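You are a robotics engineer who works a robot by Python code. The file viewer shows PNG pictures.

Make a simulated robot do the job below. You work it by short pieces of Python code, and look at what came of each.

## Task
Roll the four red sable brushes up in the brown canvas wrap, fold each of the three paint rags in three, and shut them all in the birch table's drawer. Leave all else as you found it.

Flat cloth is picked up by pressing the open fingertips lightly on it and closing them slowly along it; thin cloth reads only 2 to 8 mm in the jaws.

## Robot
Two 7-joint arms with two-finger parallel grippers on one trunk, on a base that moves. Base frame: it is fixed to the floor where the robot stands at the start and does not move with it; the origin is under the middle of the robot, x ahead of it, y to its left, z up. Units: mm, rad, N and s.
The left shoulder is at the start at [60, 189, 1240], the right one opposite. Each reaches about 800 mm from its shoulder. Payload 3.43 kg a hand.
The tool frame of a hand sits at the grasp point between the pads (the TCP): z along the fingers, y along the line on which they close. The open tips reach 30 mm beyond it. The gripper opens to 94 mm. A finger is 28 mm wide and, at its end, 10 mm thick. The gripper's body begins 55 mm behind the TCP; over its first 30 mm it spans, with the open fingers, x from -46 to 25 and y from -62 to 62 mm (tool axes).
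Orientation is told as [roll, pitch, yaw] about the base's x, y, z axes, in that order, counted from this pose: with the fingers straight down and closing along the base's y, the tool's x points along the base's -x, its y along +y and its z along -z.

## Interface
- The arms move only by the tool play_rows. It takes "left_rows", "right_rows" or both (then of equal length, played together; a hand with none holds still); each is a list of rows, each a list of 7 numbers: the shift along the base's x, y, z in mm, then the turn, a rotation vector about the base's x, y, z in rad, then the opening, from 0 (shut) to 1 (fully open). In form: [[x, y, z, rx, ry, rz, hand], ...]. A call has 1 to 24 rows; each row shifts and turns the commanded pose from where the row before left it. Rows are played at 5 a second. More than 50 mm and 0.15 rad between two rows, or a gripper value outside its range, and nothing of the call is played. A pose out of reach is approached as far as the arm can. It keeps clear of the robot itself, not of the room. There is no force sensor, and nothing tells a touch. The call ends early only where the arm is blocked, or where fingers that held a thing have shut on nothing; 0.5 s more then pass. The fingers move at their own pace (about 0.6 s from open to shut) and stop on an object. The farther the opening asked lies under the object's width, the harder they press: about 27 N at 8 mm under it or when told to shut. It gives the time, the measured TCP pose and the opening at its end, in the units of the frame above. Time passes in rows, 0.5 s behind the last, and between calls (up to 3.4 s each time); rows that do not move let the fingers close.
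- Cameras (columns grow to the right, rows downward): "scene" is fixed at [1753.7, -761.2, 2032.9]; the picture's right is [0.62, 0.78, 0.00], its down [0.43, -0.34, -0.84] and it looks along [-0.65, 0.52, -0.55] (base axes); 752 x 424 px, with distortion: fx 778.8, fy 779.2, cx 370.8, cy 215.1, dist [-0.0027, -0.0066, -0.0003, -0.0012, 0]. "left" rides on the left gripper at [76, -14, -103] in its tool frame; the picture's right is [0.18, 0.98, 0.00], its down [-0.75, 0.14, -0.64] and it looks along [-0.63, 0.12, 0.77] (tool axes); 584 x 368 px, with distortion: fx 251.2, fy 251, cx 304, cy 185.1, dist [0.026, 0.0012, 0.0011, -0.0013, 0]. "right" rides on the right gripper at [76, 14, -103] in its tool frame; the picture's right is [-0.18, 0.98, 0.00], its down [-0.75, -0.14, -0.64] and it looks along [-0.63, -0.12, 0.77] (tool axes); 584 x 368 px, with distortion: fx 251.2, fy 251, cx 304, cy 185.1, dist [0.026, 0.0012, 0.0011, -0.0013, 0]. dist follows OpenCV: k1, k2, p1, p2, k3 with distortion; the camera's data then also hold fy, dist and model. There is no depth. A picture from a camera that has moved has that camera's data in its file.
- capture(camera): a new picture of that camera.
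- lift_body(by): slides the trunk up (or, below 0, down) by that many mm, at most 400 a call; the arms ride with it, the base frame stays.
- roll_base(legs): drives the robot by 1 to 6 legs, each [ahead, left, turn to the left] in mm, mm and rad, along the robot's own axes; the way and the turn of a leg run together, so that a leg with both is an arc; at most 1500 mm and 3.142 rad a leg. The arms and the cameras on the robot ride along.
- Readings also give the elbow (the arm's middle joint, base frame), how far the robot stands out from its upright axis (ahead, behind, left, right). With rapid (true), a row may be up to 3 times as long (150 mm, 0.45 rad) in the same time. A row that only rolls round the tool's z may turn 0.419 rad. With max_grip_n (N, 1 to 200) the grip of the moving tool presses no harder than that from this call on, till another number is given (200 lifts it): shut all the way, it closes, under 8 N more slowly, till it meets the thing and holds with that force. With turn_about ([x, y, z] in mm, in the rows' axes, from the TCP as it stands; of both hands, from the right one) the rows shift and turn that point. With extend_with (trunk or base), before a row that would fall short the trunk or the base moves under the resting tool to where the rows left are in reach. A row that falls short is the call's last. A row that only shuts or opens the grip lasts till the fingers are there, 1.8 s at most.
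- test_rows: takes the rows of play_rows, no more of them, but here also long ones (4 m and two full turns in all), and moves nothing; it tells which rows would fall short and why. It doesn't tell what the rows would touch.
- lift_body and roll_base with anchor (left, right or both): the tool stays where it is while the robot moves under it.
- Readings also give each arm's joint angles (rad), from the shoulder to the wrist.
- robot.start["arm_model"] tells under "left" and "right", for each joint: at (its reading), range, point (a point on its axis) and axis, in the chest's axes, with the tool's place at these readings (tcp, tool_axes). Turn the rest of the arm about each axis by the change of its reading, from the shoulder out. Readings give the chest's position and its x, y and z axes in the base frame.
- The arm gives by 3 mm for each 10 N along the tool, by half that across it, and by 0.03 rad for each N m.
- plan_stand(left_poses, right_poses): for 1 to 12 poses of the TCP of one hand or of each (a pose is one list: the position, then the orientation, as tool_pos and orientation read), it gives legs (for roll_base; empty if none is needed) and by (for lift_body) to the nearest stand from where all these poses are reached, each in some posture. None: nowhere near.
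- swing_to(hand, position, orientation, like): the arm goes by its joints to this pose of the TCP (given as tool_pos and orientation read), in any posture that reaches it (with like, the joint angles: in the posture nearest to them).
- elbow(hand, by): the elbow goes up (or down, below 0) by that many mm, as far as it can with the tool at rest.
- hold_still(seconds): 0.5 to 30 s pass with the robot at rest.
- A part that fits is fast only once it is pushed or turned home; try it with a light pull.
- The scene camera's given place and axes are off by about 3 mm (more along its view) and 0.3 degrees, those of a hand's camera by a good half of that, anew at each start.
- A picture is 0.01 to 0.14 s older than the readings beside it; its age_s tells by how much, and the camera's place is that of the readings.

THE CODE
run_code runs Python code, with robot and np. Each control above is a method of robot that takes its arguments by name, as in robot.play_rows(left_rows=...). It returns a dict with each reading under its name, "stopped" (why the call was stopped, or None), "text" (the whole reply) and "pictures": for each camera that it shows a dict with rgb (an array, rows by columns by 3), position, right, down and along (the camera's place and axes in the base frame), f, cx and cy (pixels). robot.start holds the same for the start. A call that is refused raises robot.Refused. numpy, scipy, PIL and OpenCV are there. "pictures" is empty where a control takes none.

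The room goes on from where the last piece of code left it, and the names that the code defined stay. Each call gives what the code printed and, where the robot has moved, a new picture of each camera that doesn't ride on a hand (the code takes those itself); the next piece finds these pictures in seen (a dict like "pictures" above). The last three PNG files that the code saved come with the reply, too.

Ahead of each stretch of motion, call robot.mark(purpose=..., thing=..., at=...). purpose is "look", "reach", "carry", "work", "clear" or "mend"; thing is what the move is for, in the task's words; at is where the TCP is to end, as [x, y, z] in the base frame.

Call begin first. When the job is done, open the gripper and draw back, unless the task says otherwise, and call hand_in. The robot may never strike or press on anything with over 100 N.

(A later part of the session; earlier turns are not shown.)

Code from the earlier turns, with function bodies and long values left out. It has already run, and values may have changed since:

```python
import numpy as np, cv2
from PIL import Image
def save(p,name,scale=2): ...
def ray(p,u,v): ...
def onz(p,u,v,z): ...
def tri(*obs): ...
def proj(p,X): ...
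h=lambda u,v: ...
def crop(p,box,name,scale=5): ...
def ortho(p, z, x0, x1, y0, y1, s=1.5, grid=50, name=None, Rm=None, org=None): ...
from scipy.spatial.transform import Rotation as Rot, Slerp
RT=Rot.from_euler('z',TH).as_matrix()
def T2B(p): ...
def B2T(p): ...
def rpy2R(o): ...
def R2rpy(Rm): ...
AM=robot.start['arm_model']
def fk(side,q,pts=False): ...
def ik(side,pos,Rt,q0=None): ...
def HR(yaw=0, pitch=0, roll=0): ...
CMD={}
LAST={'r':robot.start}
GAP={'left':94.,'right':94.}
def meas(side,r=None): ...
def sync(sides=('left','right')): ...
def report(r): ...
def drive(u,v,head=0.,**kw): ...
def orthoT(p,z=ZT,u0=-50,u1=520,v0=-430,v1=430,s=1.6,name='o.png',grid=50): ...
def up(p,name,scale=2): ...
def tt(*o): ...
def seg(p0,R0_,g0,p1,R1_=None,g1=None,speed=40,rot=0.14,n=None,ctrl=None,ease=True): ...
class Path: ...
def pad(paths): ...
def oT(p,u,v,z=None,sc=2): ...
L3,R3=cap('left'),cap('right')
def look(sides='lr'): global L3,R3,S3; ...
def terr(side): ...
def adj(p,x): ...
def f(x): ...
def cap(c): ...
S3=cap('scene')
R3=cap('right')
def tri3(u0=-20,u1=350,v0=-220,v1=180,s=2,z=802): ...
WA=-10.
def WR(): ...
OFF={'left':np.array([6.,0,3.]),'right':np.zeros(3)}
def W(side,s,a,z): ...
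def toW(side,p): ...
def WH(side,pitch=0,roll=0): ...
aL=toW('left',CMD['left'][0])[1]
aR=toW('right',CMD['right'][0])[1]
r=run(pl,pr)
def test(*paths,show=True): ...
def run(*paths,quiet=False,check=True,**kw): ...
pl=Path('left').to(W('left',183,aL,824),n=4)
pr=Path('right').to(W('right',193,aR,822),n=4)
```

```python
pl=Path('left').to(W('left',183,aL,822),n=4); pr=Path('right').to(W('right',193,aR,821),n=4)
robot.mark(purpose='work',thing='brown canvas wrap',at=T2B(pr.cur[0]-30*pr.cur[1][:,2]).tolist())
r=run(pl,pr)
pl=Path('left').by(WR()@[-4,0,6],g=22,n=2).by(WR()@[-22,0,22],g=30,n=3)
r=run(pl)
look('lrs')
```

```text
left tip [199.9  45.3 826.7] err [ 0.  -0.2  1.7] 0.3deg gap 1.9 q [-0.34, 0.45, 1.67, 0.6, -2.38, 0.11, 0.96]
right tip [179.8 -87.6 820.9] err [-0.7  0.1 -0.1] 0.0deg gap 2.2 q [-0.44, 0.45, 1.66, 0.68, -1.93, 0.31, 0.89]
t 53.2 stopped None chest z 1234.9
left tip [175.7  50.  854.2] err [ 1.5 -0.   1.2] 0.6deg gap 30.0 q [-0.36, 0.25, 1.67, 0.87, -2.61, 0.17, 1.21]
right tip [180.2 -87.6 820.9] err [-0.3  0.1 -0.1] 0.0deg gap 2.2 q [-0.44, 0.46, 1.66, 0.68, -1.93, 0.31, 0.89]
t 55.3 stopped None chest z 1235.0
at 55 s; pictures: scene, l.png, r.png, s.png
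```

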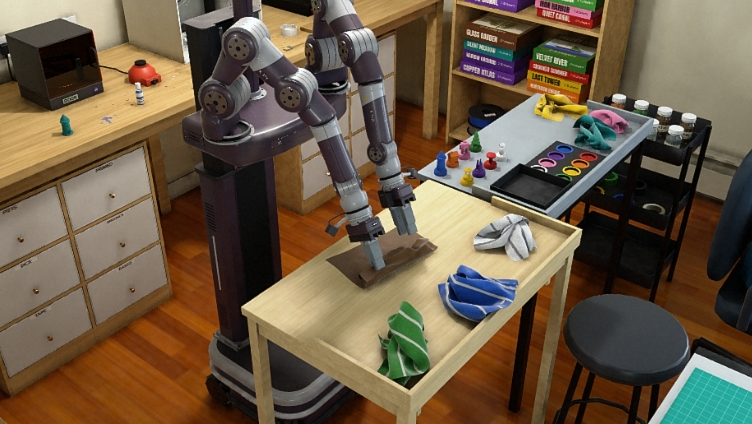

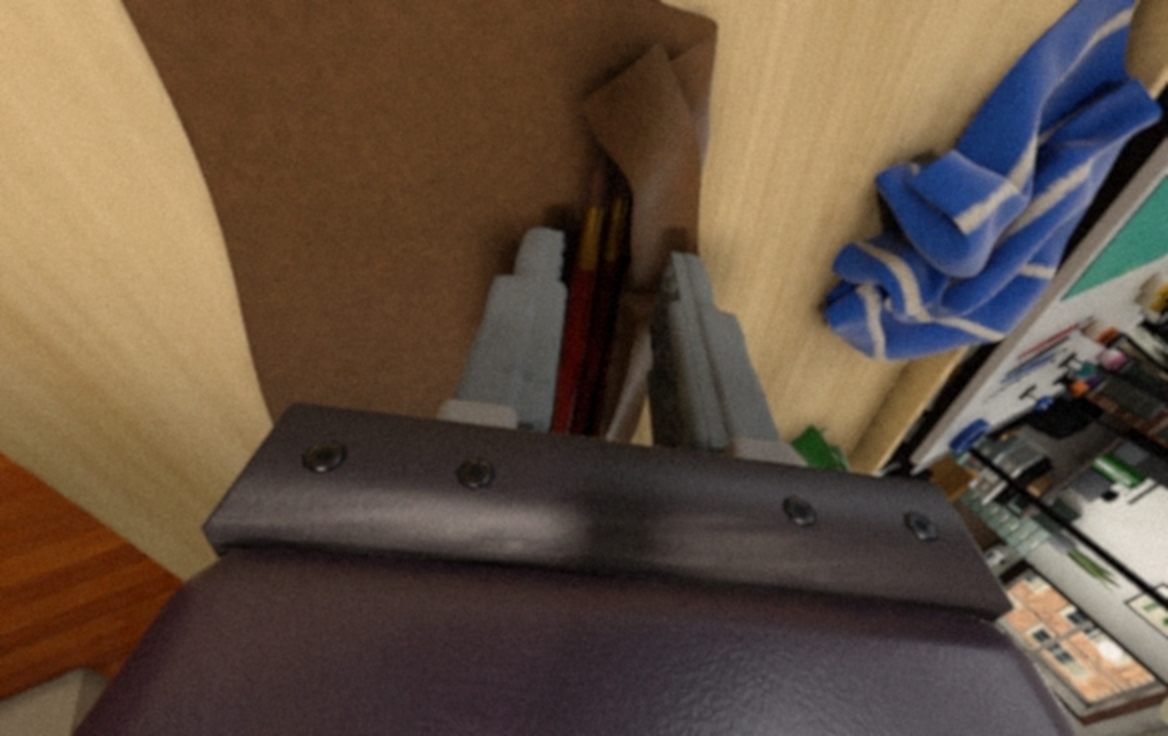

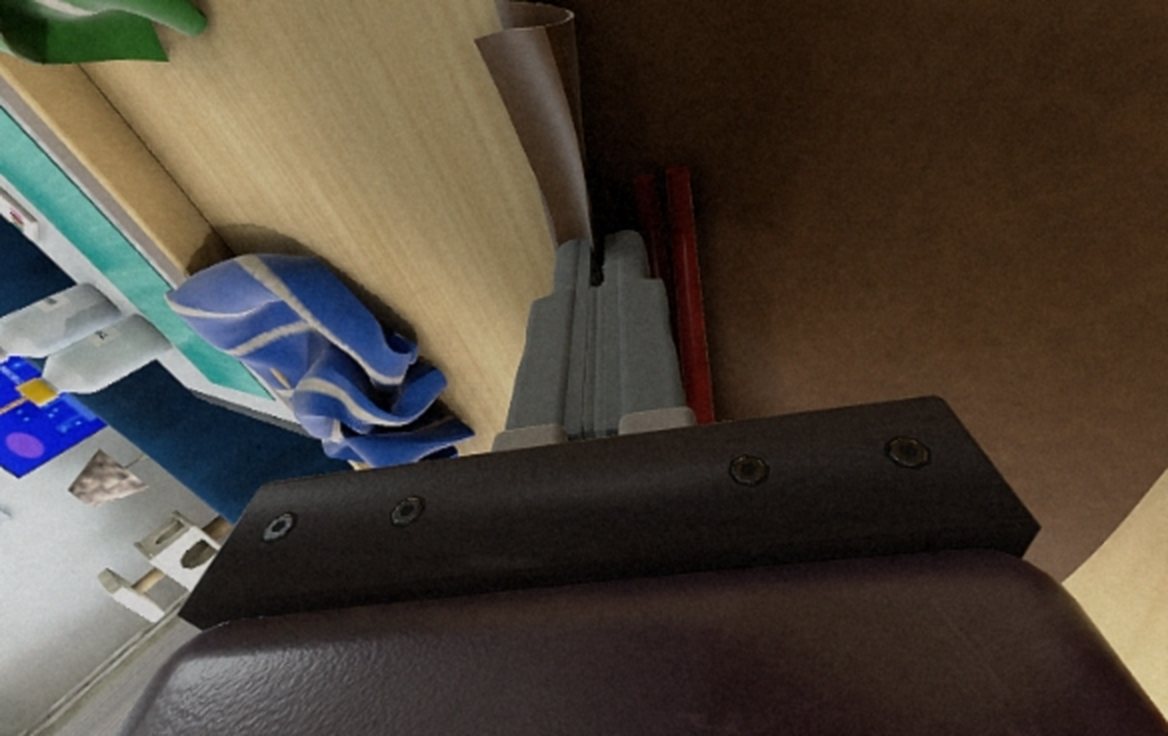

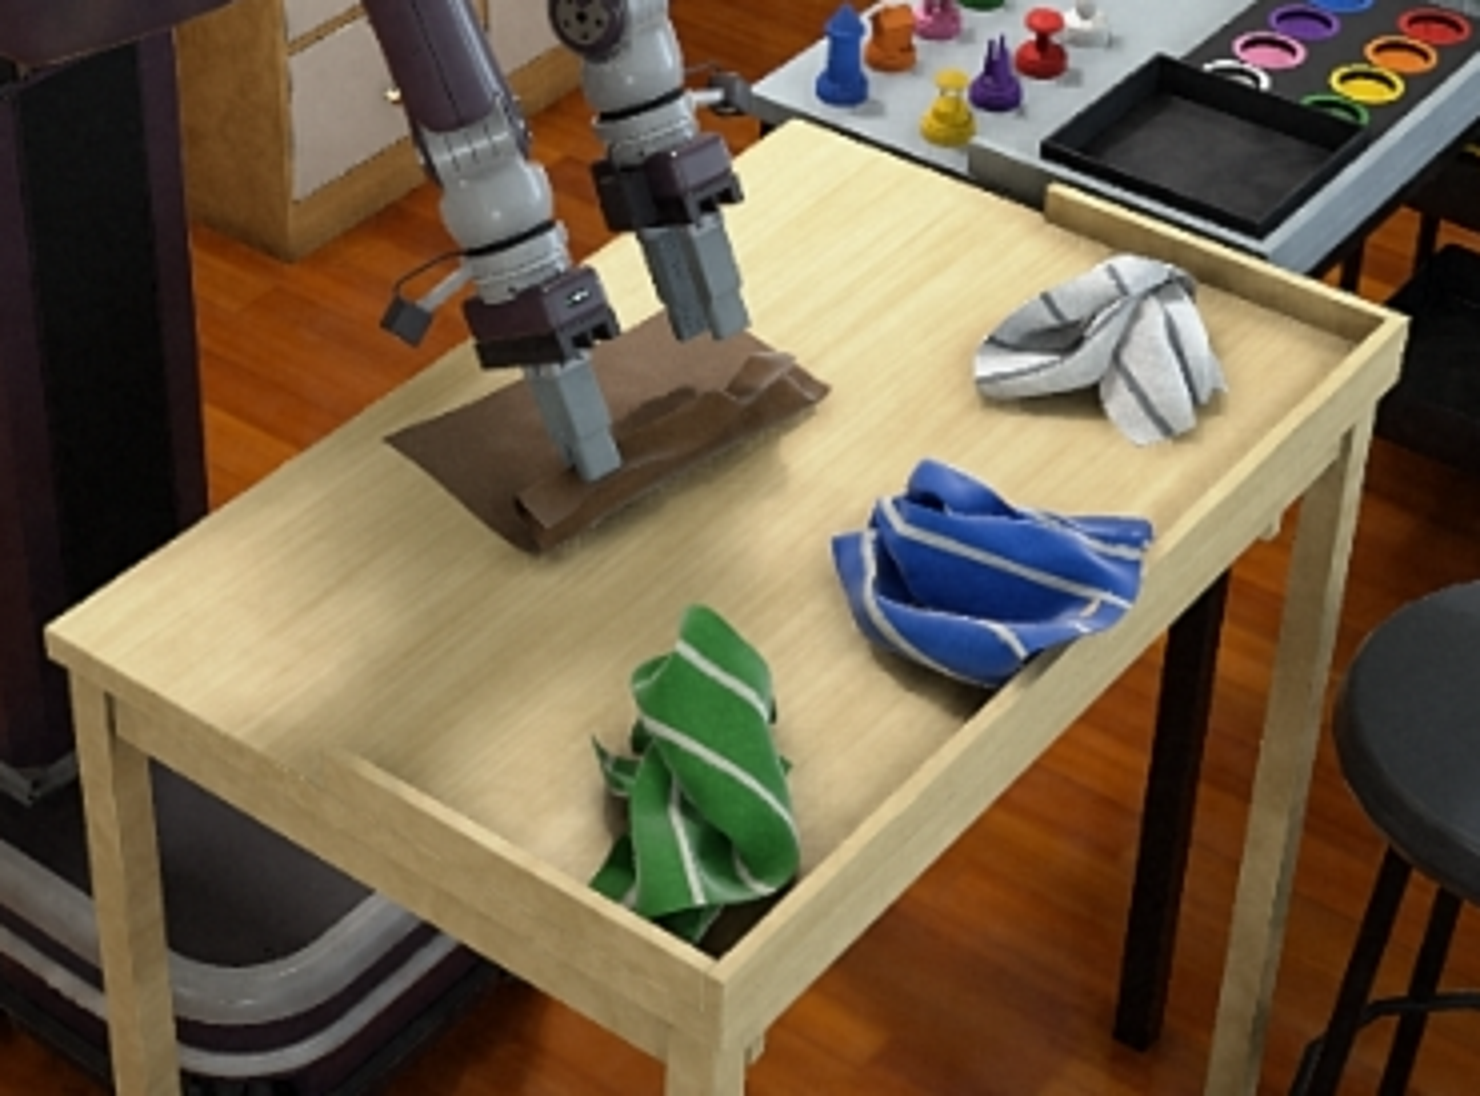

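```python
def enh(p,box,name,scale=5,gam=0.6):
    a=p['rgb'][box[1]:box[3],box[0]:box[2]].astype(float)/255
    a=(np.clip(a,0,1)**gam*255).astype(np.uint8)
    im=Image.fromarray(a); im.resize((im.width*scale,im.height*scale),Image.BICUBIC).save(name)
def multi(c,n=6):
    ps=[cap(c) for _ in range(n)]; p=dict(ps[0]); p['rgb']=np.mean([q['rgb'].astype(float) for q in ps],0).round().astype(np.uint8); return p
S3=multi('scene'); L3=multi('left'); R3=multi('right')
enh(S3,(320,215,450,300),'s.png',11); enh(L3,(230,0,400,230),'l.png',5); enh(R3,(220,0,400,230),'r.png',5)
```

```text
at 55 s; pictures: s.png, l.png, r.png
```

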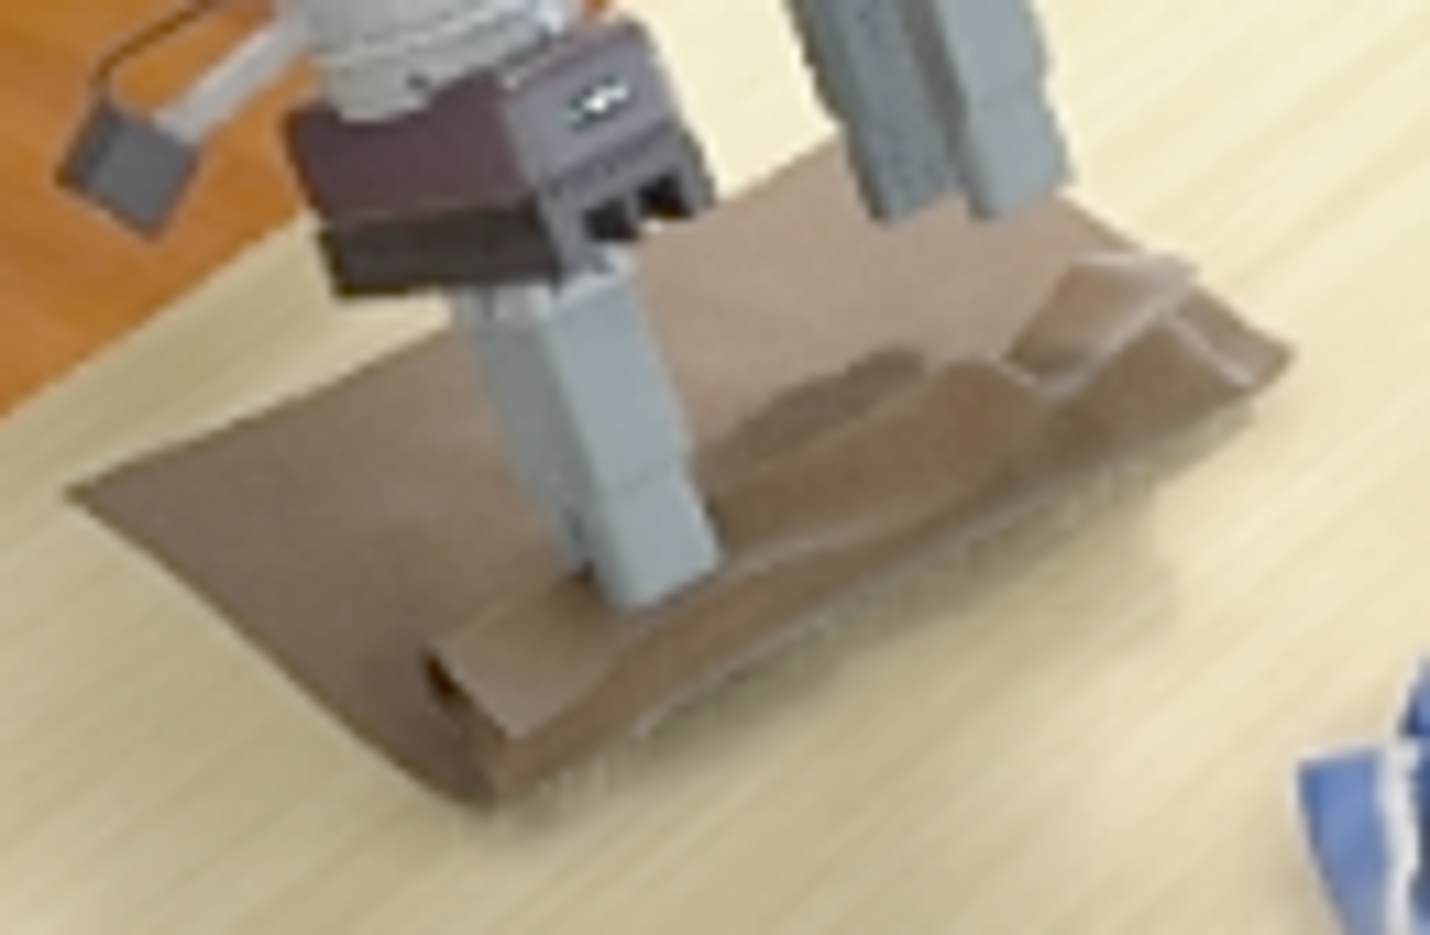

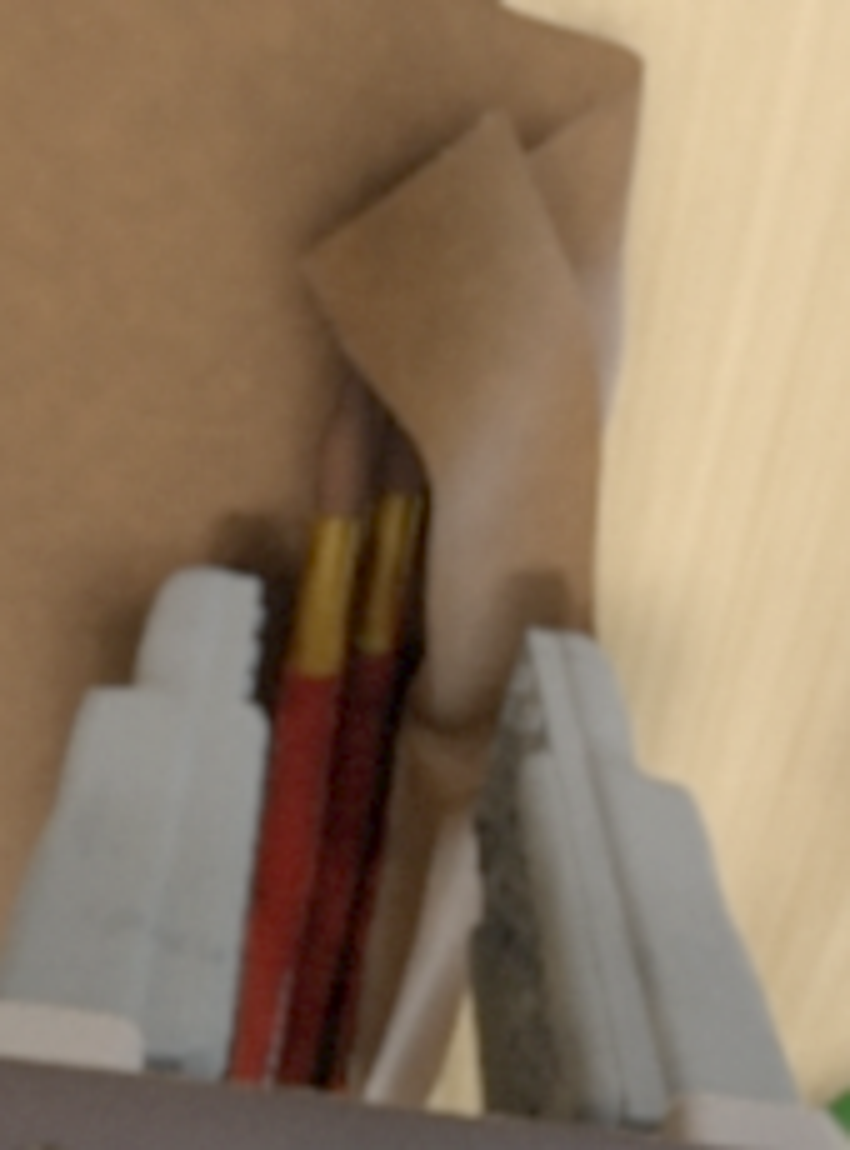

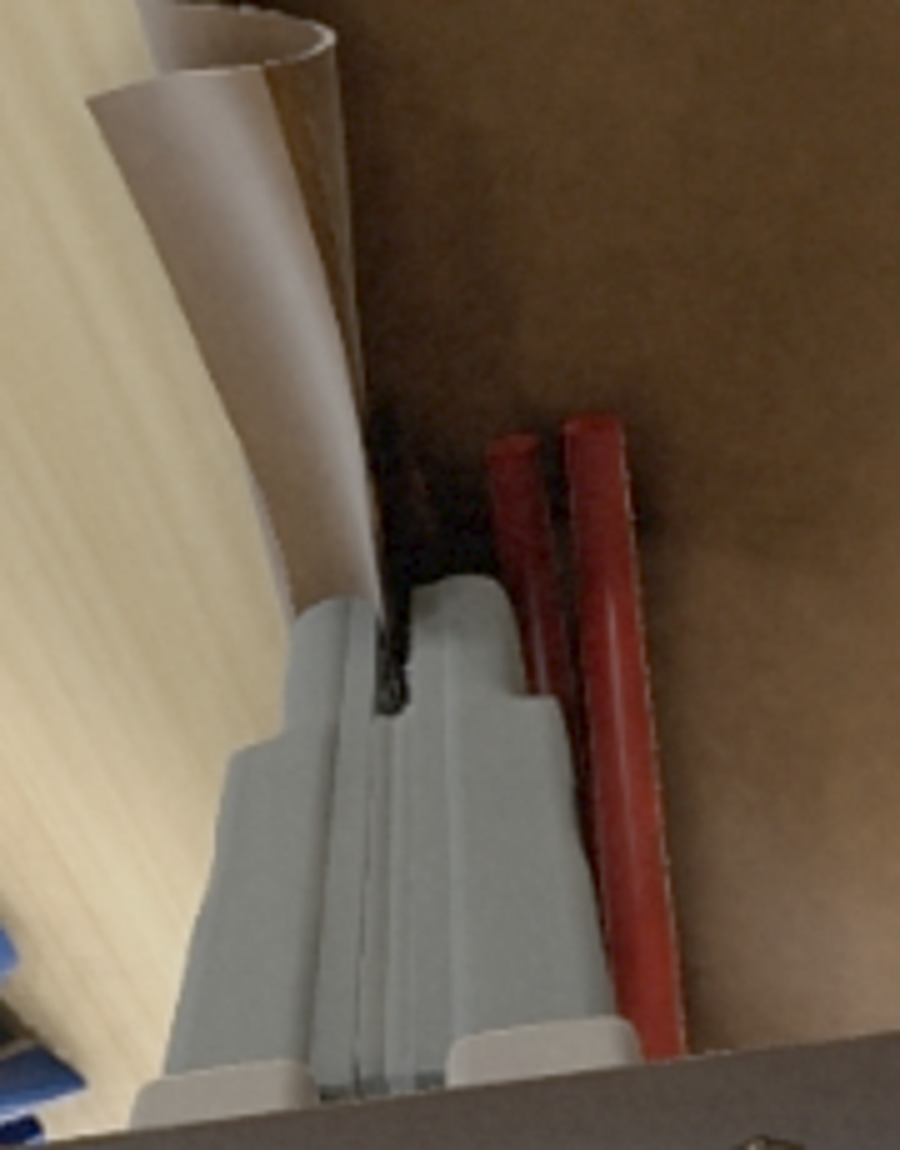

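```python
def chest(r=None):
    r=r or LAST['r']; return np.array(r['chest position'],float),np.array(r['chest axes'],float)
def toChest(tip,Rt,ch=None):
    c,A=ch or chest(); A=A/np.linalg.norm(A,axis=1)[:,None]
    Rb=RT@Rt; pb=T2B(tip-30*Rt[:,2]); return A@(pb-c),A@Rb
for s in ('left','right'):
    q=LAST['r'][s+'_joint angles']; p,Rq=fk(s,q); pc,Rc=toChest(*meas(s)); print(s,p-pc,np.degrees(Rot.from_matrix(Rq@Rc.T).as_rotvec()))
def jac(side,q):
    m=AM[side]; Rm=np.eye(3); t=np.zeros(3); A=[];Pn=[]
    for i in range(7):
        a=np.array(m['axis'][i]); a=a/np.linalg.norm(a); p=np.array(m['point'][i])
        A.append(Rm@a);Pn.append(Rm@p+t)
        Ri=Rot.from_rotvec(a*(q[i]-m['at'][i])).as_matrix(); t=Rm@(p-Ri@p)+t; Rm=Rm@Ri
    pos=Rm@np.array(m['tcp'])+t; Rt=Rm@np.array(m['tool_axes']).T
    J=np.array([np.r_[np.cross(a,pos-p)/1000,a] for a,p in zip(A,Pn)]).T
    return pos,Rt,J
def sim(side,q,keys,ch=None,sub=2,lam=1e-3,it=4):
    q=np.array(q,float); lo,hi=np.array(AM[side]['range']).T; out=[]
    prev=None
    for tip,Rt,g in keys:
        pc,Rc=toChest(tip,Rt,ch)
        if prev is None: prev=fk(side,q)
        for k in range(1,sub+1):
            f=k/sub; pt=prev[0]+(pc-prev[0])*f; Rk=Rot.from_rotvec(f*Rot.from_matrix(Rc@prev[1].T).as_rotvec()).as_matrix()@prev[1]
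            for _ in range(it):
                p,Rq,J=jac(side,q); e=np.r_[(pt-p)/1000,Rot.from_matrix(Rk@Rq.T).as_rotvec()]
                free=np.ones(7,bool)
                for _2 in range(3):
                    Jf=J*free; dq=Jf.T@np.linalg.solve(Jf@Jf.T+lam**2*np.eye(6),e)
                    viol=((q+dq>hi)|(q+dq<lo))&free
                    if not viol.any(): break
                    free&=~viol
                q=np.clip(q+dq,lo,hi)
        prev=(pc,Rc); p,Rq=fk(side,q); out.append(np.r_[q,np.linalg.norm(p-pc)])
    return np.array(out)
np.set_printoptions(precision=2,suppress=True,linewidth=150)
st=(np.array([271,33,802.6]),HR(-100,-0.3),0)
k=seg(*st,W('left',250,aL,822),WH('left',-3),n=2,ease=False); k+=seg(*k[-1],W('left',189,aL,824),WH('left',-40),ctrl=[W('left',232,aL,846),W('left',205,aL,843)],n=8)
print(sim('left',[-0.29, 1.38, 0.22, 0.86, -0.01, 0.67, -1.46],k))
st=(np.array([228,-96,799.2]),HR(90),0)
k=seg(*st,W('right',238,aR,819),WR()@HR(96,-3),n=2,ease=False); k+=seg(*k[-1],W('right',199,aR,823),WH('right',-40),ctrl=[W('right',228,aR,833),W('right',210,aR,832)],n=8)
print(sim('right',[-0.23, 1.2, 0.36, 1.11, 0.0, 0.46, -1.34],k))
```

```text
left [-1.5 -1.5  0.8] [ 0.  -0.   0.1]
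right [-1.4 -1.1  0.3] [ 0.1 -0.   0. ]
[[-0.28  1.31  0.26  0.93 -0.    0.62 -1.46  0.  ]
 [-0.28  1.23  0.29  1.   -0.01  0.57 -1.45  0.  ]
 [-0.29  1.13  0.37  1.11 -0.04  0.4  -1.42  0.  ]
 [-0.29  1.04  0.44  1.2  -0.1   0.24 -1.35  0.  ]
 [-0.3   0.92  0.61  1.22 -0.37  0.1  -1.08  0.  ]
 [-0.31  0.68  1.11  0.92 -0.68  0.08 -0.76  0.  ]
 [-0.32  0.5   1.55  0.58 -0.81  0.09 -0.63  0.  ]
 [-0.33  0.52  1.46  0.81 -2.7   0.19  1.27  0.17]
 [-0.34  0.49  1.6   0.73 -2.8   0.29  1.38  0.  ]
 [-0.36  0.51  1.65  0.71 -2.86  0.43  1.46  0.  ]]
[[-0.24  1.15  0.38  1.15 -0.03  0.43 -1.27  0.  ]
 [-0.25  1.1   0.4   1.2  -0.06  0.39 -1.2   0.  ]
 [-0.27  1.03  0.47  1.27 -0.21  0.26 -1.02  0.  ]
 [-0.29  0.92  0.65  1.24 -0.56  0.17 -0.65  0.  ]
 [-0.32  0.72  1.02  1.02 -0.87  0.17 -0.3   0.  ]
 [-0.35  0.57  1.38  0.76 -1.06  0.2  -0.08  0.  ]
 [-0.38  0.5   1.53  0.7  -1.49  0.23  0.38  0.  ]
 [-0.42  0.47  1.63  0.65 -1.81  0.29  0.74  0.  ]
 [-0.46  0.49  1.61  0.73 -2.1   0.4   1.09  0.  ]
 [-0.5   0.52  1.64  0.72 -2.19  0.51  1.23  0.  ]]
at 55 s; pictures: none, as the robot has not moved
```

```python
def zs(u,v,box=(320,215),sc=11): return (box[0]+(u+.5)/sc-.5, box[1]+(v+.5)/sc-.5)
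def zl(u,v): return zs(u,v,(230,0),5)
def tW(*o):
    x,e=tri(*o); return toW('left',B2T(x)+[3,0,0]),e
print('corner',tW((S3,*zs(1075,262)),(L3,*zl(303,262))))
print('side kink',tW((S3,*zs(1195,270)),(L3,*zl(492,108))))
print('bight end',tW((S3,*zs(1295,352)),(L3,*zl(640,62))))
print('apex kink',tW((S3,*zs(970,365)),(L3,*zl(412,725))))
print('notch',tW((S3,*zs(1040,390)),(L3,*zl(470,810))))
print('b2',[toW('left',oT(L3,*zl(*c),809,1)) for c in [(312,672),(250,1075),(378,652)]])
print('b2 R',toW('right',oT(R3,678,170,807)),toW('right',oT(R3,703,420,807)))
def q_for(side,tip,Rt,ch=None):
    pc,Rc=toChest(tip,Rt,ch); q0=np.array([0,1.1,0.35,1.2,0,0.4,-1.5]); q0[0]=np.arctan2(pc[1]-(187 if side=='left' else -191),pc[0]-58)*(1 if side=='left' else -1)
    return ik(side,pc,Rc,q0)
def WH2(side,pitch,lean):   # lean>0: fingers point inward, constant about the roll axis
    sg=-1 if side=='left' else 1
    return WR()@Rot.from_euler('y',pitch,degrees=True).as_matrix()@Rot.from_euler('x',sg*lean,degrees=True).as_matrix()@HR(90*sg)
print(WH2('left',0,10)[:,2],WH2('right',0,10)[:,2])
for side,a in (('left',75),('right',-50)):
  for lean in (-6,-3,0,1,2,3,4,5,6,8,10,12,16,20):
    ks=[(W(side,195-15*f,a,804+22*f),WH2(side,5-67*f,lean),0) for f in np.linspace(0,1,10)]
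    q0,e=q_for(side,*ks[0][:2]); o=sim(side,q0,ks[1:])
    print(side,lean,'end',o[-1,:7],'max q3 %.2f'%o[:,2].max(),'max dq5 %.2f'%np.abs(np.diff(o[:,4])).max(),'err %.1f'%o[:,7].max())
```

```text
corner (array([160.04, 117.24, 817.75]), [3.4, 3.4])
side kink (array([182.01, 135.51, 818.53]), [2.1, 2.1])
bight end (array([211.49, 141.19, 806.65]), [1.8, 1.8])
apex kink (array([184.41,  57.45, 826.79]), [2.9, 2.9])
notch (array([202.11,  50.48, 832.46]), [6.7, 6.7])
b2 [array([177.19,  56.8 , 806.  ]), array([178.98, -39.15, 806.  ]), array([188.98,  59.28, 806.  ])]
b2 R [173.39 -82.41 807.  ] [169.83  11.66 807.  ]
[-0.03 -0.17 -0.98] [ 0.03  0.17 -0.98]
left -6 end [-0.51  0.82  1.65  0.5  -2.64  0.94  1.43] max q3 1.65 max dq5 0.98 err 22.0
left -3 end [-0.47  0.81  1.65  0.54 -2.76  0.95  1.49] max q3 1.65 max dq5 1.36 err 21.7
left 0 end [-0.54  0.93  1.49  0.53 -2.7   0.89  1.47] max q3 1.49 max dq5 1.22 err 64.4
left 1 end [-0.73  0.38  1.54  0.38 -1.58  0.49  0.37] max q3 1.54 max dq5 1.18 err 262.6
left 2 end [-0.39  0.76  1.65  0.69  0.18 -1.05 -1.56] max q3 1.65 max dq5 0.16 err 0.0
left 3 end [-0.37  0.77  1.64  0.71  0.14 -1.06 -1.55] max q3 1.65 max dq5 0.36 err 28.8
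left 4 end [-0.34  0.26  1.6   0.34 -1.29  0.06 -0.16] max q3 1.60 max dq5 2.73 err 274.0
left 5 end [-0.33  0.76  1.65  0.7   0.06 -1.06 -1.52] max q3 1.65 max dq5 0.95 err 91.0
left 6 end [-0.87  1.1   1.64  0.04 -2.3   0.81  1.28] max q3 1.64 max dq5 3.40 err 187.9
left 8 end [-0.3   1.03  1.42  0.49  0.65  0.01 -2.2 ] max q3 1.42 max dq5 0.56 err 230.5
left 10 end [-0.37  0.32  1.63  0.26  1.43 -0.01 -2.91] max q3 1.63 max dq5 0.36 err 268.0
left 12 end [-0.33  0.32  1.64  0.23  1.44  0.05 -2.94] max q3 1.64 max dq5 0.36 err 268.6
left 16 end [-0.28  0.5   1.41  0.28  1.42  0.17 -2.95] max q3 1.41 max dq5 0.36 err 286.8
left 20 end [-0.2   0.39  1.63  0.14  1.43  0.31 -3.  ] max q3 1.63 max dq5 0.32 err 268.0
right -6 end [-0.71  0.9   1.64  0.32 -1.99  0.94  1.23] max q3 1.64 max dq5 0.43 err 29.2
right -3 end [-0.7   0.87  1.65  0.39 -2.09  0.95  1.31] max q3 1.65 max dq5 0.50 err 27.5
right 0 end [-0.68  0.85  1.65  0.46 -2.2   0.96  1.4 ] max q3 1.65 max dq5 0.61 err 25.7
right 1 end [-0.64  0.94  1.65  0.27 -2.21  0.88  1.32] max q3 1.65 max dq5 0.65 err 50.9
right 2 end [-0.63  0.93  1.65  0.3  -2.25  0.89  1.36] max q3 1.65 max dq5 0.68 err 49.9
right 3 end [-0.62  0.92  1.65  0.33 -2.28  0.9   1.39] max q3 1.65 max dq5 1.39 err 49.0
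right 4 end [-0.66  0.78  1.65  0.67  0.77 -1.06 -1.56] max q3 1.65 max dq5 1.12 err 0.0
right 5 end [-0.65  1.08  0.96  1.35  0.65 -1.29 -1.35] max q3 0.96 max dq5 0.07 err 0.0
right 6 end [-0.63  0.81  1.55  0.82  0.68 -1.11 -1.49] max q3 1.55 max dq5 0.17 err 0.0
right 8 end [-0.6   0.77  1.65  0.72  0.62 -1.09 -1.5 ] max q3 1.65 max dq5 0.37 err 0.0
right 10 end [-0.55  0.87  1.66  0.47 -2.56  0.95  1.56] max q3 1.66 max dq5 3.91 err 43.4
right 12 end [-0.51  0.99  1.54  0.4  -2.63  0.88  1.56] max q3 1.54 max dq5 3.46 err 99.9
right 16 end [-0.45  1.02  1.62  0.26 -2.78  0.86  1.62] max q3 1.62 max dq5 3.98 err 138.9
right 20 end [-1.12  0.07  1.65  1.44  1.18 -0.09 -1.77] max q3 1.65 max dq5 0.40 err 269.1
at 55 s; pictures: none, as the robot has not moved
```

```python
robot.mark(purpose='clear',thing='brown canvas wrap',at=T2B(W('right',150,aR,890)).tolist())
pr=Path('right').by(WR()@[-6,0,3],g=14,n=2).by(WR()@[-22,0,40],g=40,n=3)
r=run(pr)
AL,AR=69.,-43.
for side,a in (('left',AL),('right',AR)):
    tip=W(side,222,a,862); Rt=WH(side); q1,e=q_for(side,tip,Rt); q0=np.array(r[side+'_joint angles']); print(side,q1,e)
    c,A=chest()
    for f in np.linspace(0,1,6):
        p,Rq=fk(side,q0+(q1-q0)*f); print('   ',toW(side,B2T(c+A.T@(p+30*Rq[:,2]))))
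S3=multi('scene'); R3=multi('right'); L3=multi('left')
enh(S3,(320,215,450,300),'s.png',11); enh(R3,(220,0,400,230),'r.png',5); enh(L3,(230,0,400,230),'l.png',5)
```

```text
left tip [175.93  49.99 854.36] err [ 1.68 -0.07  1.36] 0.6deg gap 30.0 q [-0.36, 0.26, 1.68, 0.86, -2.6, 0.17, 1.2]
right tip [152.79 -82.6  864.88] err [-0.16  0.17  0.88] 0.2deg gap 40.1 q [-0.5, 0.26, 1.54, 1.08, -2.08, 0.36, 1.1]
t 56.9 stopped None chest z 1236.5
left [-0.31  1.09  0.3   1.18  0.    0.58 -1.44] 0.00018703596792133534
    [156.86  77.19 851.87]
    [209.49 103.45 871.68]
    [234.59 130.47 879.75]
    [235.52 140.32 875.93]
    [225.45 120.23 866.31]
    [221.99  68.99 862.03]
right [-0.28  1.    0.37  1.3  -0.    0.47 -1.12] 0.00045970725274565693
    [163.92 -56.06 865.72]
    [193.01 -74.47 872.28]
    [207.11 -86.91 872.58]
    [211.47 -86.99 868.63]
    [213.72 -71.82 863.78]
    [221.99 -43.01 862.03]
at 57 s; pictures: scene, s.png, r.png, l.png
```

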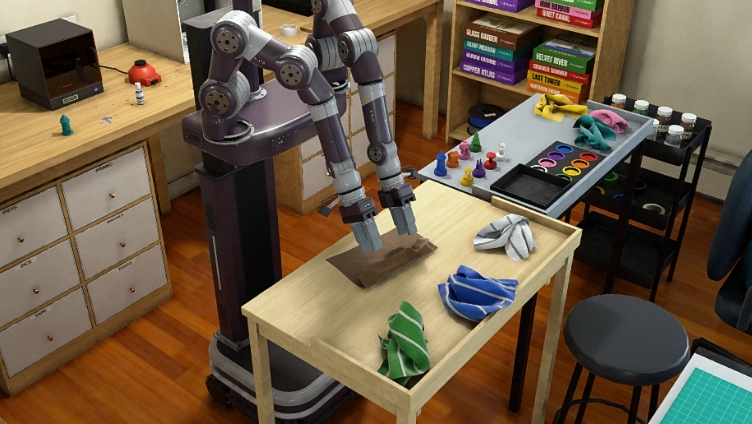

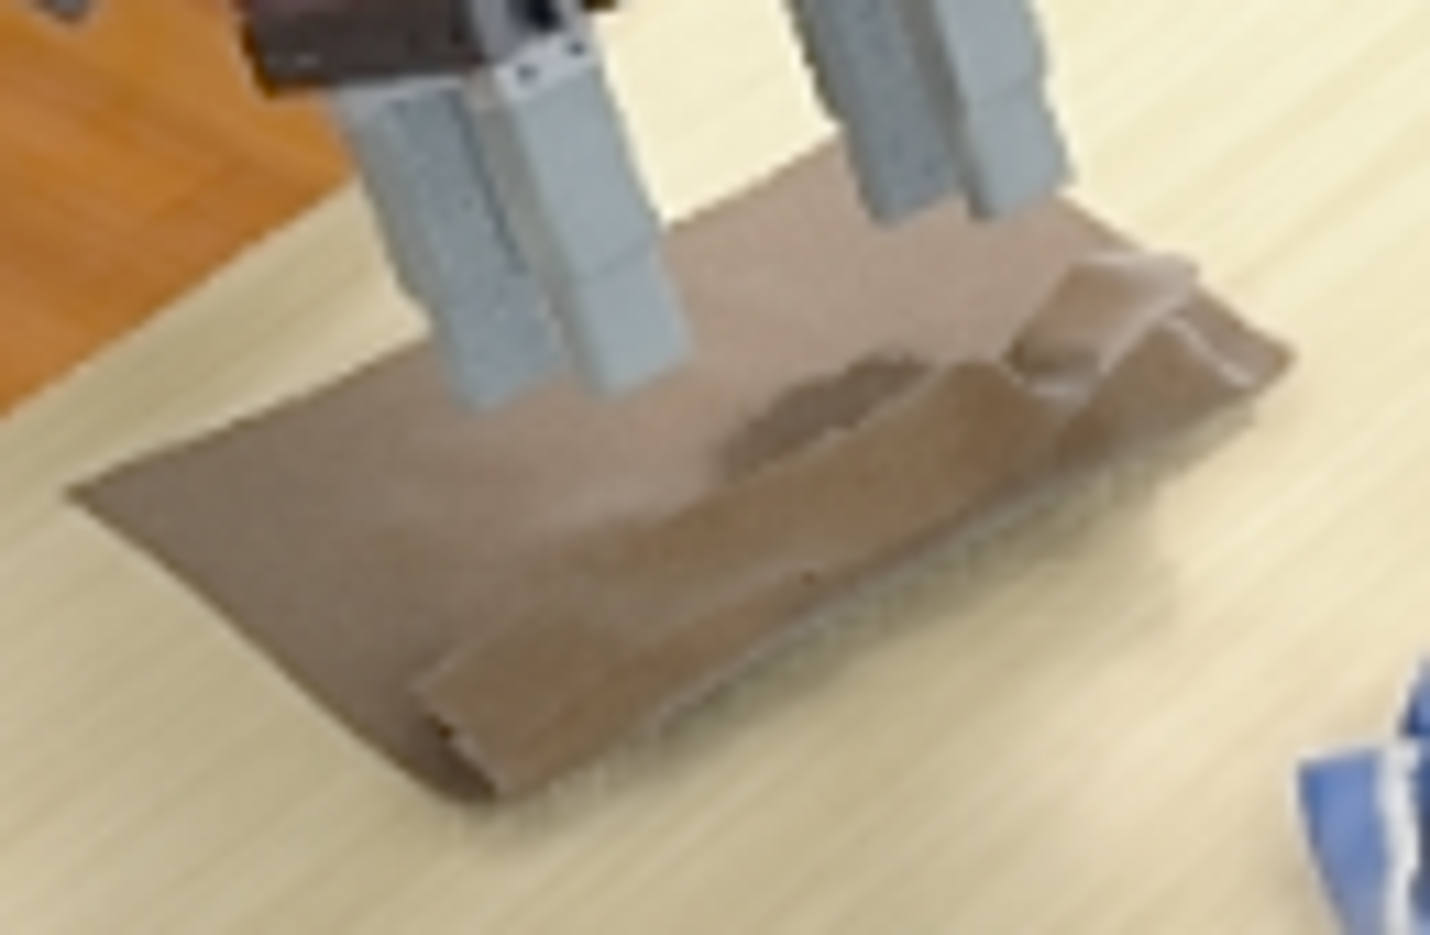

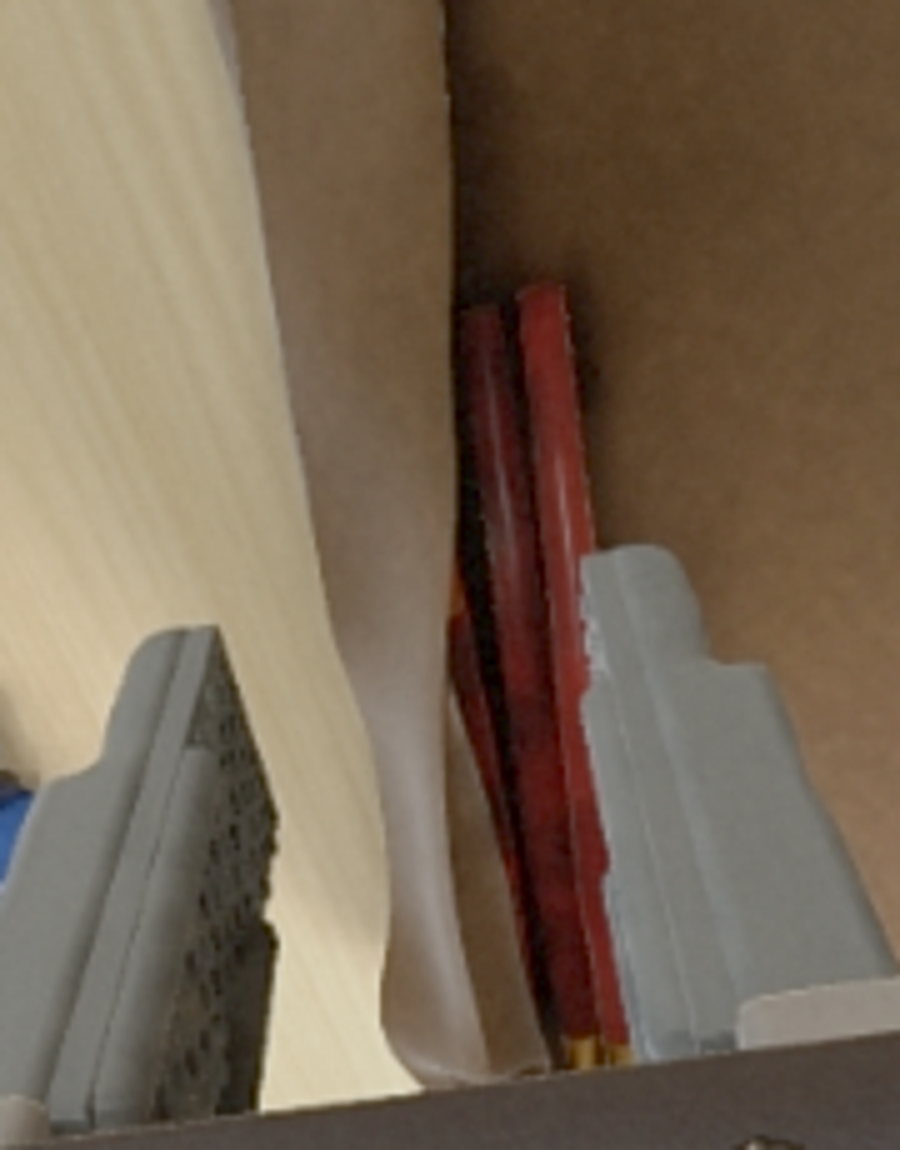

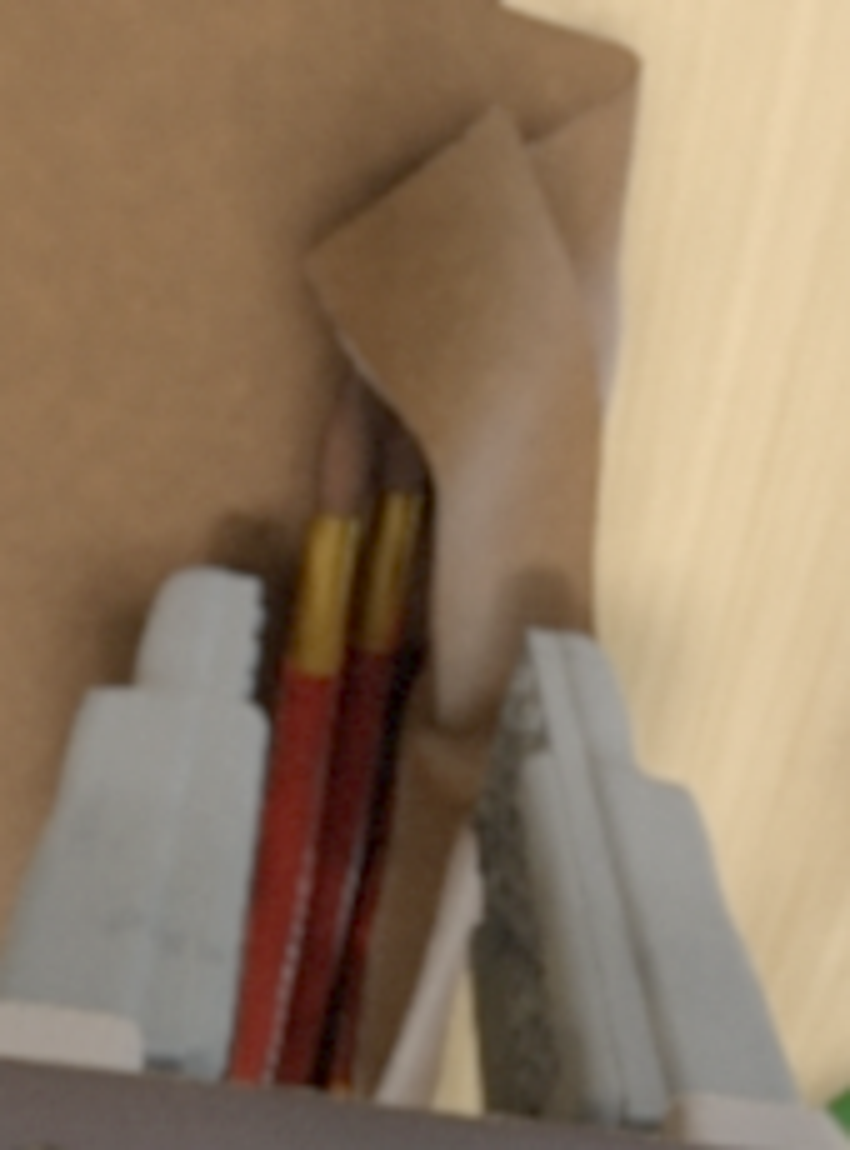

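```python
def swing(side,tip,Rt,like):
    r=robot.swing_to(hand=side,position=T2B(tip-30*Rt[:,2]).tolist(),orientation=R2rpy(RT@Rt).tolist(),like=[float(x) for x in like])
    LAST['r']=r; CMD[side]=(np.array(tip,float),Rt); report(r); return r
robot.mark(purpose='reach',thing='brown canvas wrap',at=T2B(W('right',240,AR,895)).tolist())
for side,a in (('left',AL),('right',AR)):
    tip=W(side,240,a,865); Rt=WH(side); q1,e=q_for(side,tip,Rt); swing(side,tip,Rt,q1)
S3=multi('scene'); R3=multi('right'); L3=multi('left')
enh(S3,(320,215,450,300),'s.png',11); enh(R3,(220,0,480,230),'r.png',4); enh(L3,(130,0,400,230),'l.png',4)
```

```text
left tip [254.63  25.42 867.8 ] err [ 0.29 -0.86 -0.2 ] 0.1deg gap 30.0 q [-0.3, 1.08, 0.4, 0.99, -0.0, 0.67, -1.44]
right tip [152.73 -82.89 864.08] err [-0.22 -0.12  0.08] 0.2deg gap 40.1 q [-0.5, 0.25, 1.57, 1.05, -2.06, 0.36, 1.08]
t 59.9 stopped None chest z 1238.4
left tip [254.89  26.18 867.7 ] err [ 0.56 -0.1  -0.3 ] 0.1deg gap 30.0 q [-0.3, 1.06, 0.45, 0.95, -0.0, 0.68, -1.44]
right tip [228.95 -83.65 864.9 ] err [ 0.06  0.37 -0.1 ] 0.2deg gap 40.1 q [-0.26, 0.96, 0.51, 1.12, 0.0, 0.55, -1.14]
t 62.5 stopped None chest z 1241.3
at 62 s; pictures: scene, s.png, r.png, l.png
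```

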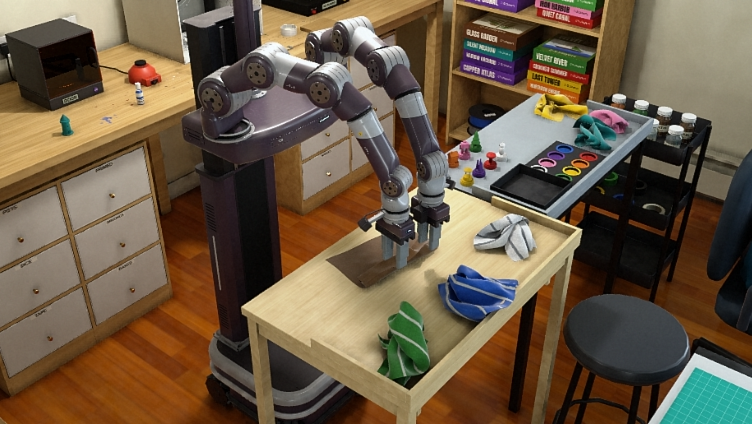

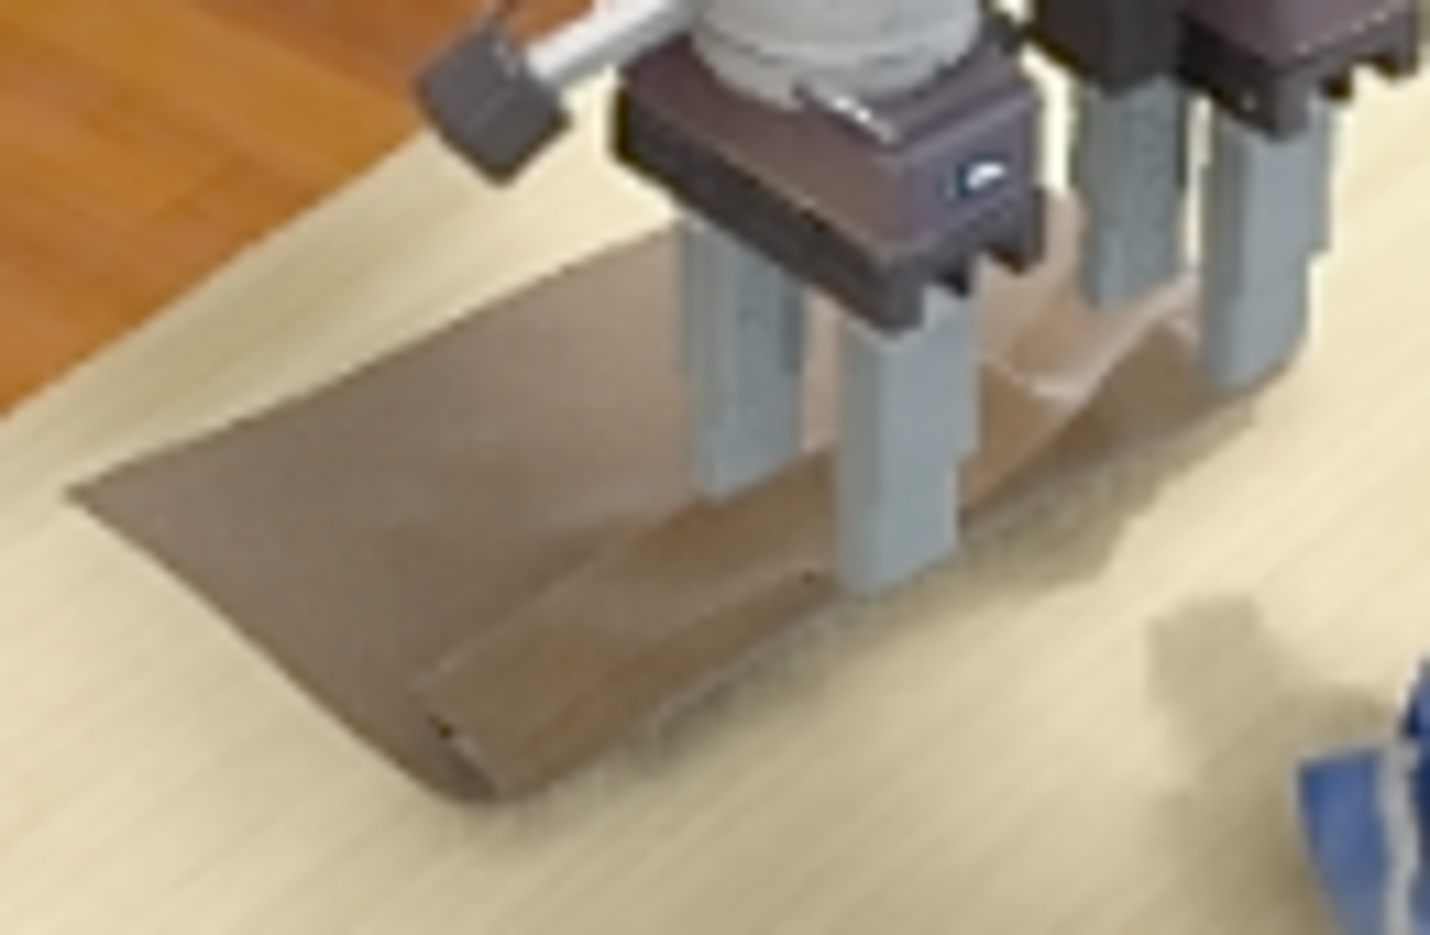

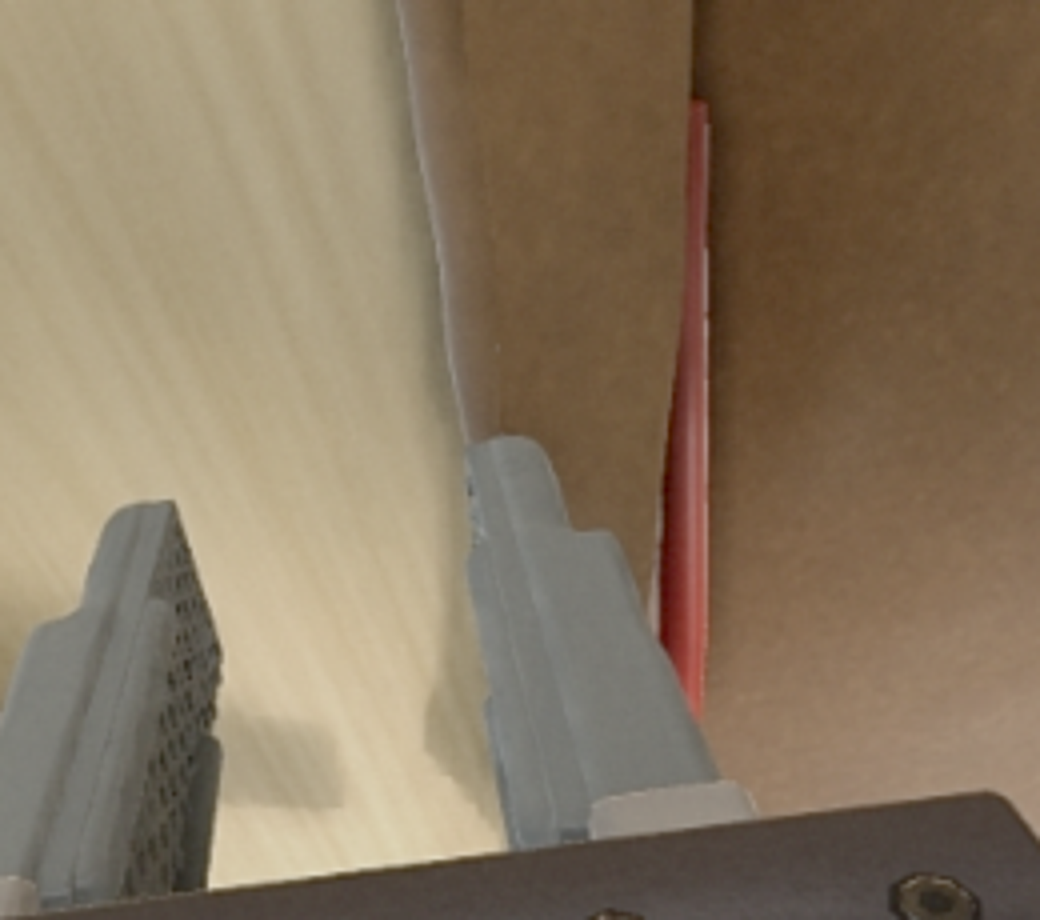

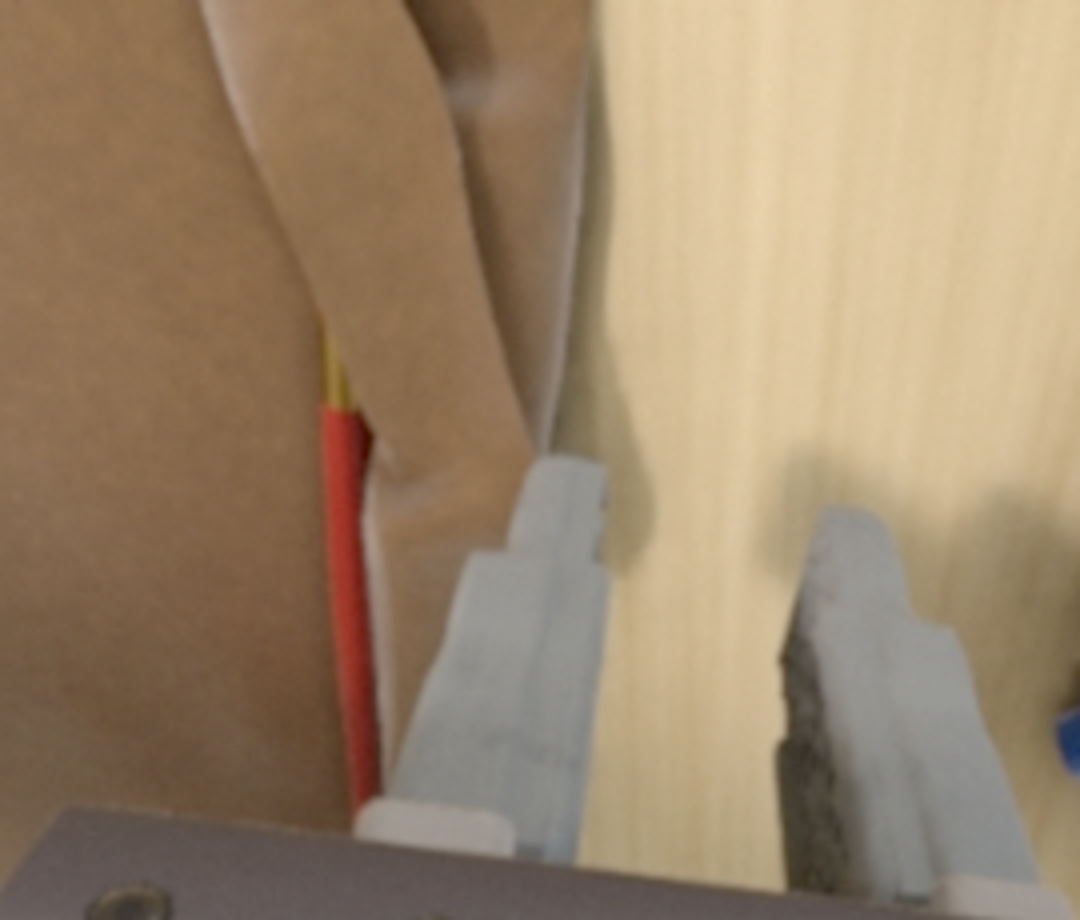

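```python
def curve_tri(p1,pts1,p2,pts2,side='right'):
    # match a polyline in view 2 to points in view 1
    pts2=np.array(pts2,float); D=np.vstack([np.linspace(a,b,30) for a,b in zip(pts2[:-1],pts2[1:])]); out=[]
    for u,v in pts1:
        res=[tri((p1,u,v),(p2,*d)) for d in D]; i=int(np.argmin([x[1][0] for x in res])); out.append((toW(side,B2T(res[i][0])),res[i][1][0],i))
    return out
zr=lambda u,v: zs(u,v,(220,0),4); zl=lambda u,v: zs(u,v,(130,0),4)
for o in curve_tri(R3,[zr(693,10),zr(685,250),zr(665,450),zr(652,600)],S3,[zs(410,690),zs(560,578),zs(700,505),zs(830,450),zs(970,365)]): print('edge',o)
print('b2',toW('right',oT(R3,*zr(700,100),807,1)),toW('right',oT(R3,*zr(688,600),807,1)))
print('bight R',[toW('right',oT(R3,*zr(*c),808,1)) for c in [(398,0),(432,220),(466,430)]])
print('bight L',[toW('left',oT(L3,*zl(*c),811,1)) for c in [(592,0),(578,220),(550,450)]])
print('b2 L',[toW('left',oT(L3,*zl(*c),810,1)) for c in [(343,410),(365,790)]])
print('front L',[toW('left',oT(L3,*zl(*c),825,1)) for c in [(200,0),(300,290),(372,440),(366,520),(383,790)]])
```

```text
edge (array([177.47, -94.57, 817.44]), 0.2, 13)
edge (array([179.13, -64.36, 824.44]), 0.1, 34)
edge (array([182.1 , -32.18, 827.27]), 0.0, 57)
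edge (array([183.36,   0.17, 825.61]), 0.1, 81)
b2 [173.15 -81.1  807.  ] [170.99  14.39 807.  ]
bight R [array([ 218.98, -102.76,  808.  ]), array([217.52, -72.09, 808.  ]), array([215.47, -33.98, 808.  ])]
bight L [array([213.43, 129.69, 808.  ]), array([214.5 ,  99.62, 808.  ]), array([213.49,  57.72, 808.  ])]
b2 L [array([173.67,  57.79, 807.  ]), array([175.42, -43.16, 807.  ])]
front L [array([161.14, 120.21, 822.  ]), array([171.81,  83.89, 822.  ]), array([182.72,  59.99, 822.  ]), array([181.26,  43.5 , 822.  ]), array([183.6 , -27.55, 822.  ])]
at 62 s; pictures: none, as the robot has not moved
```

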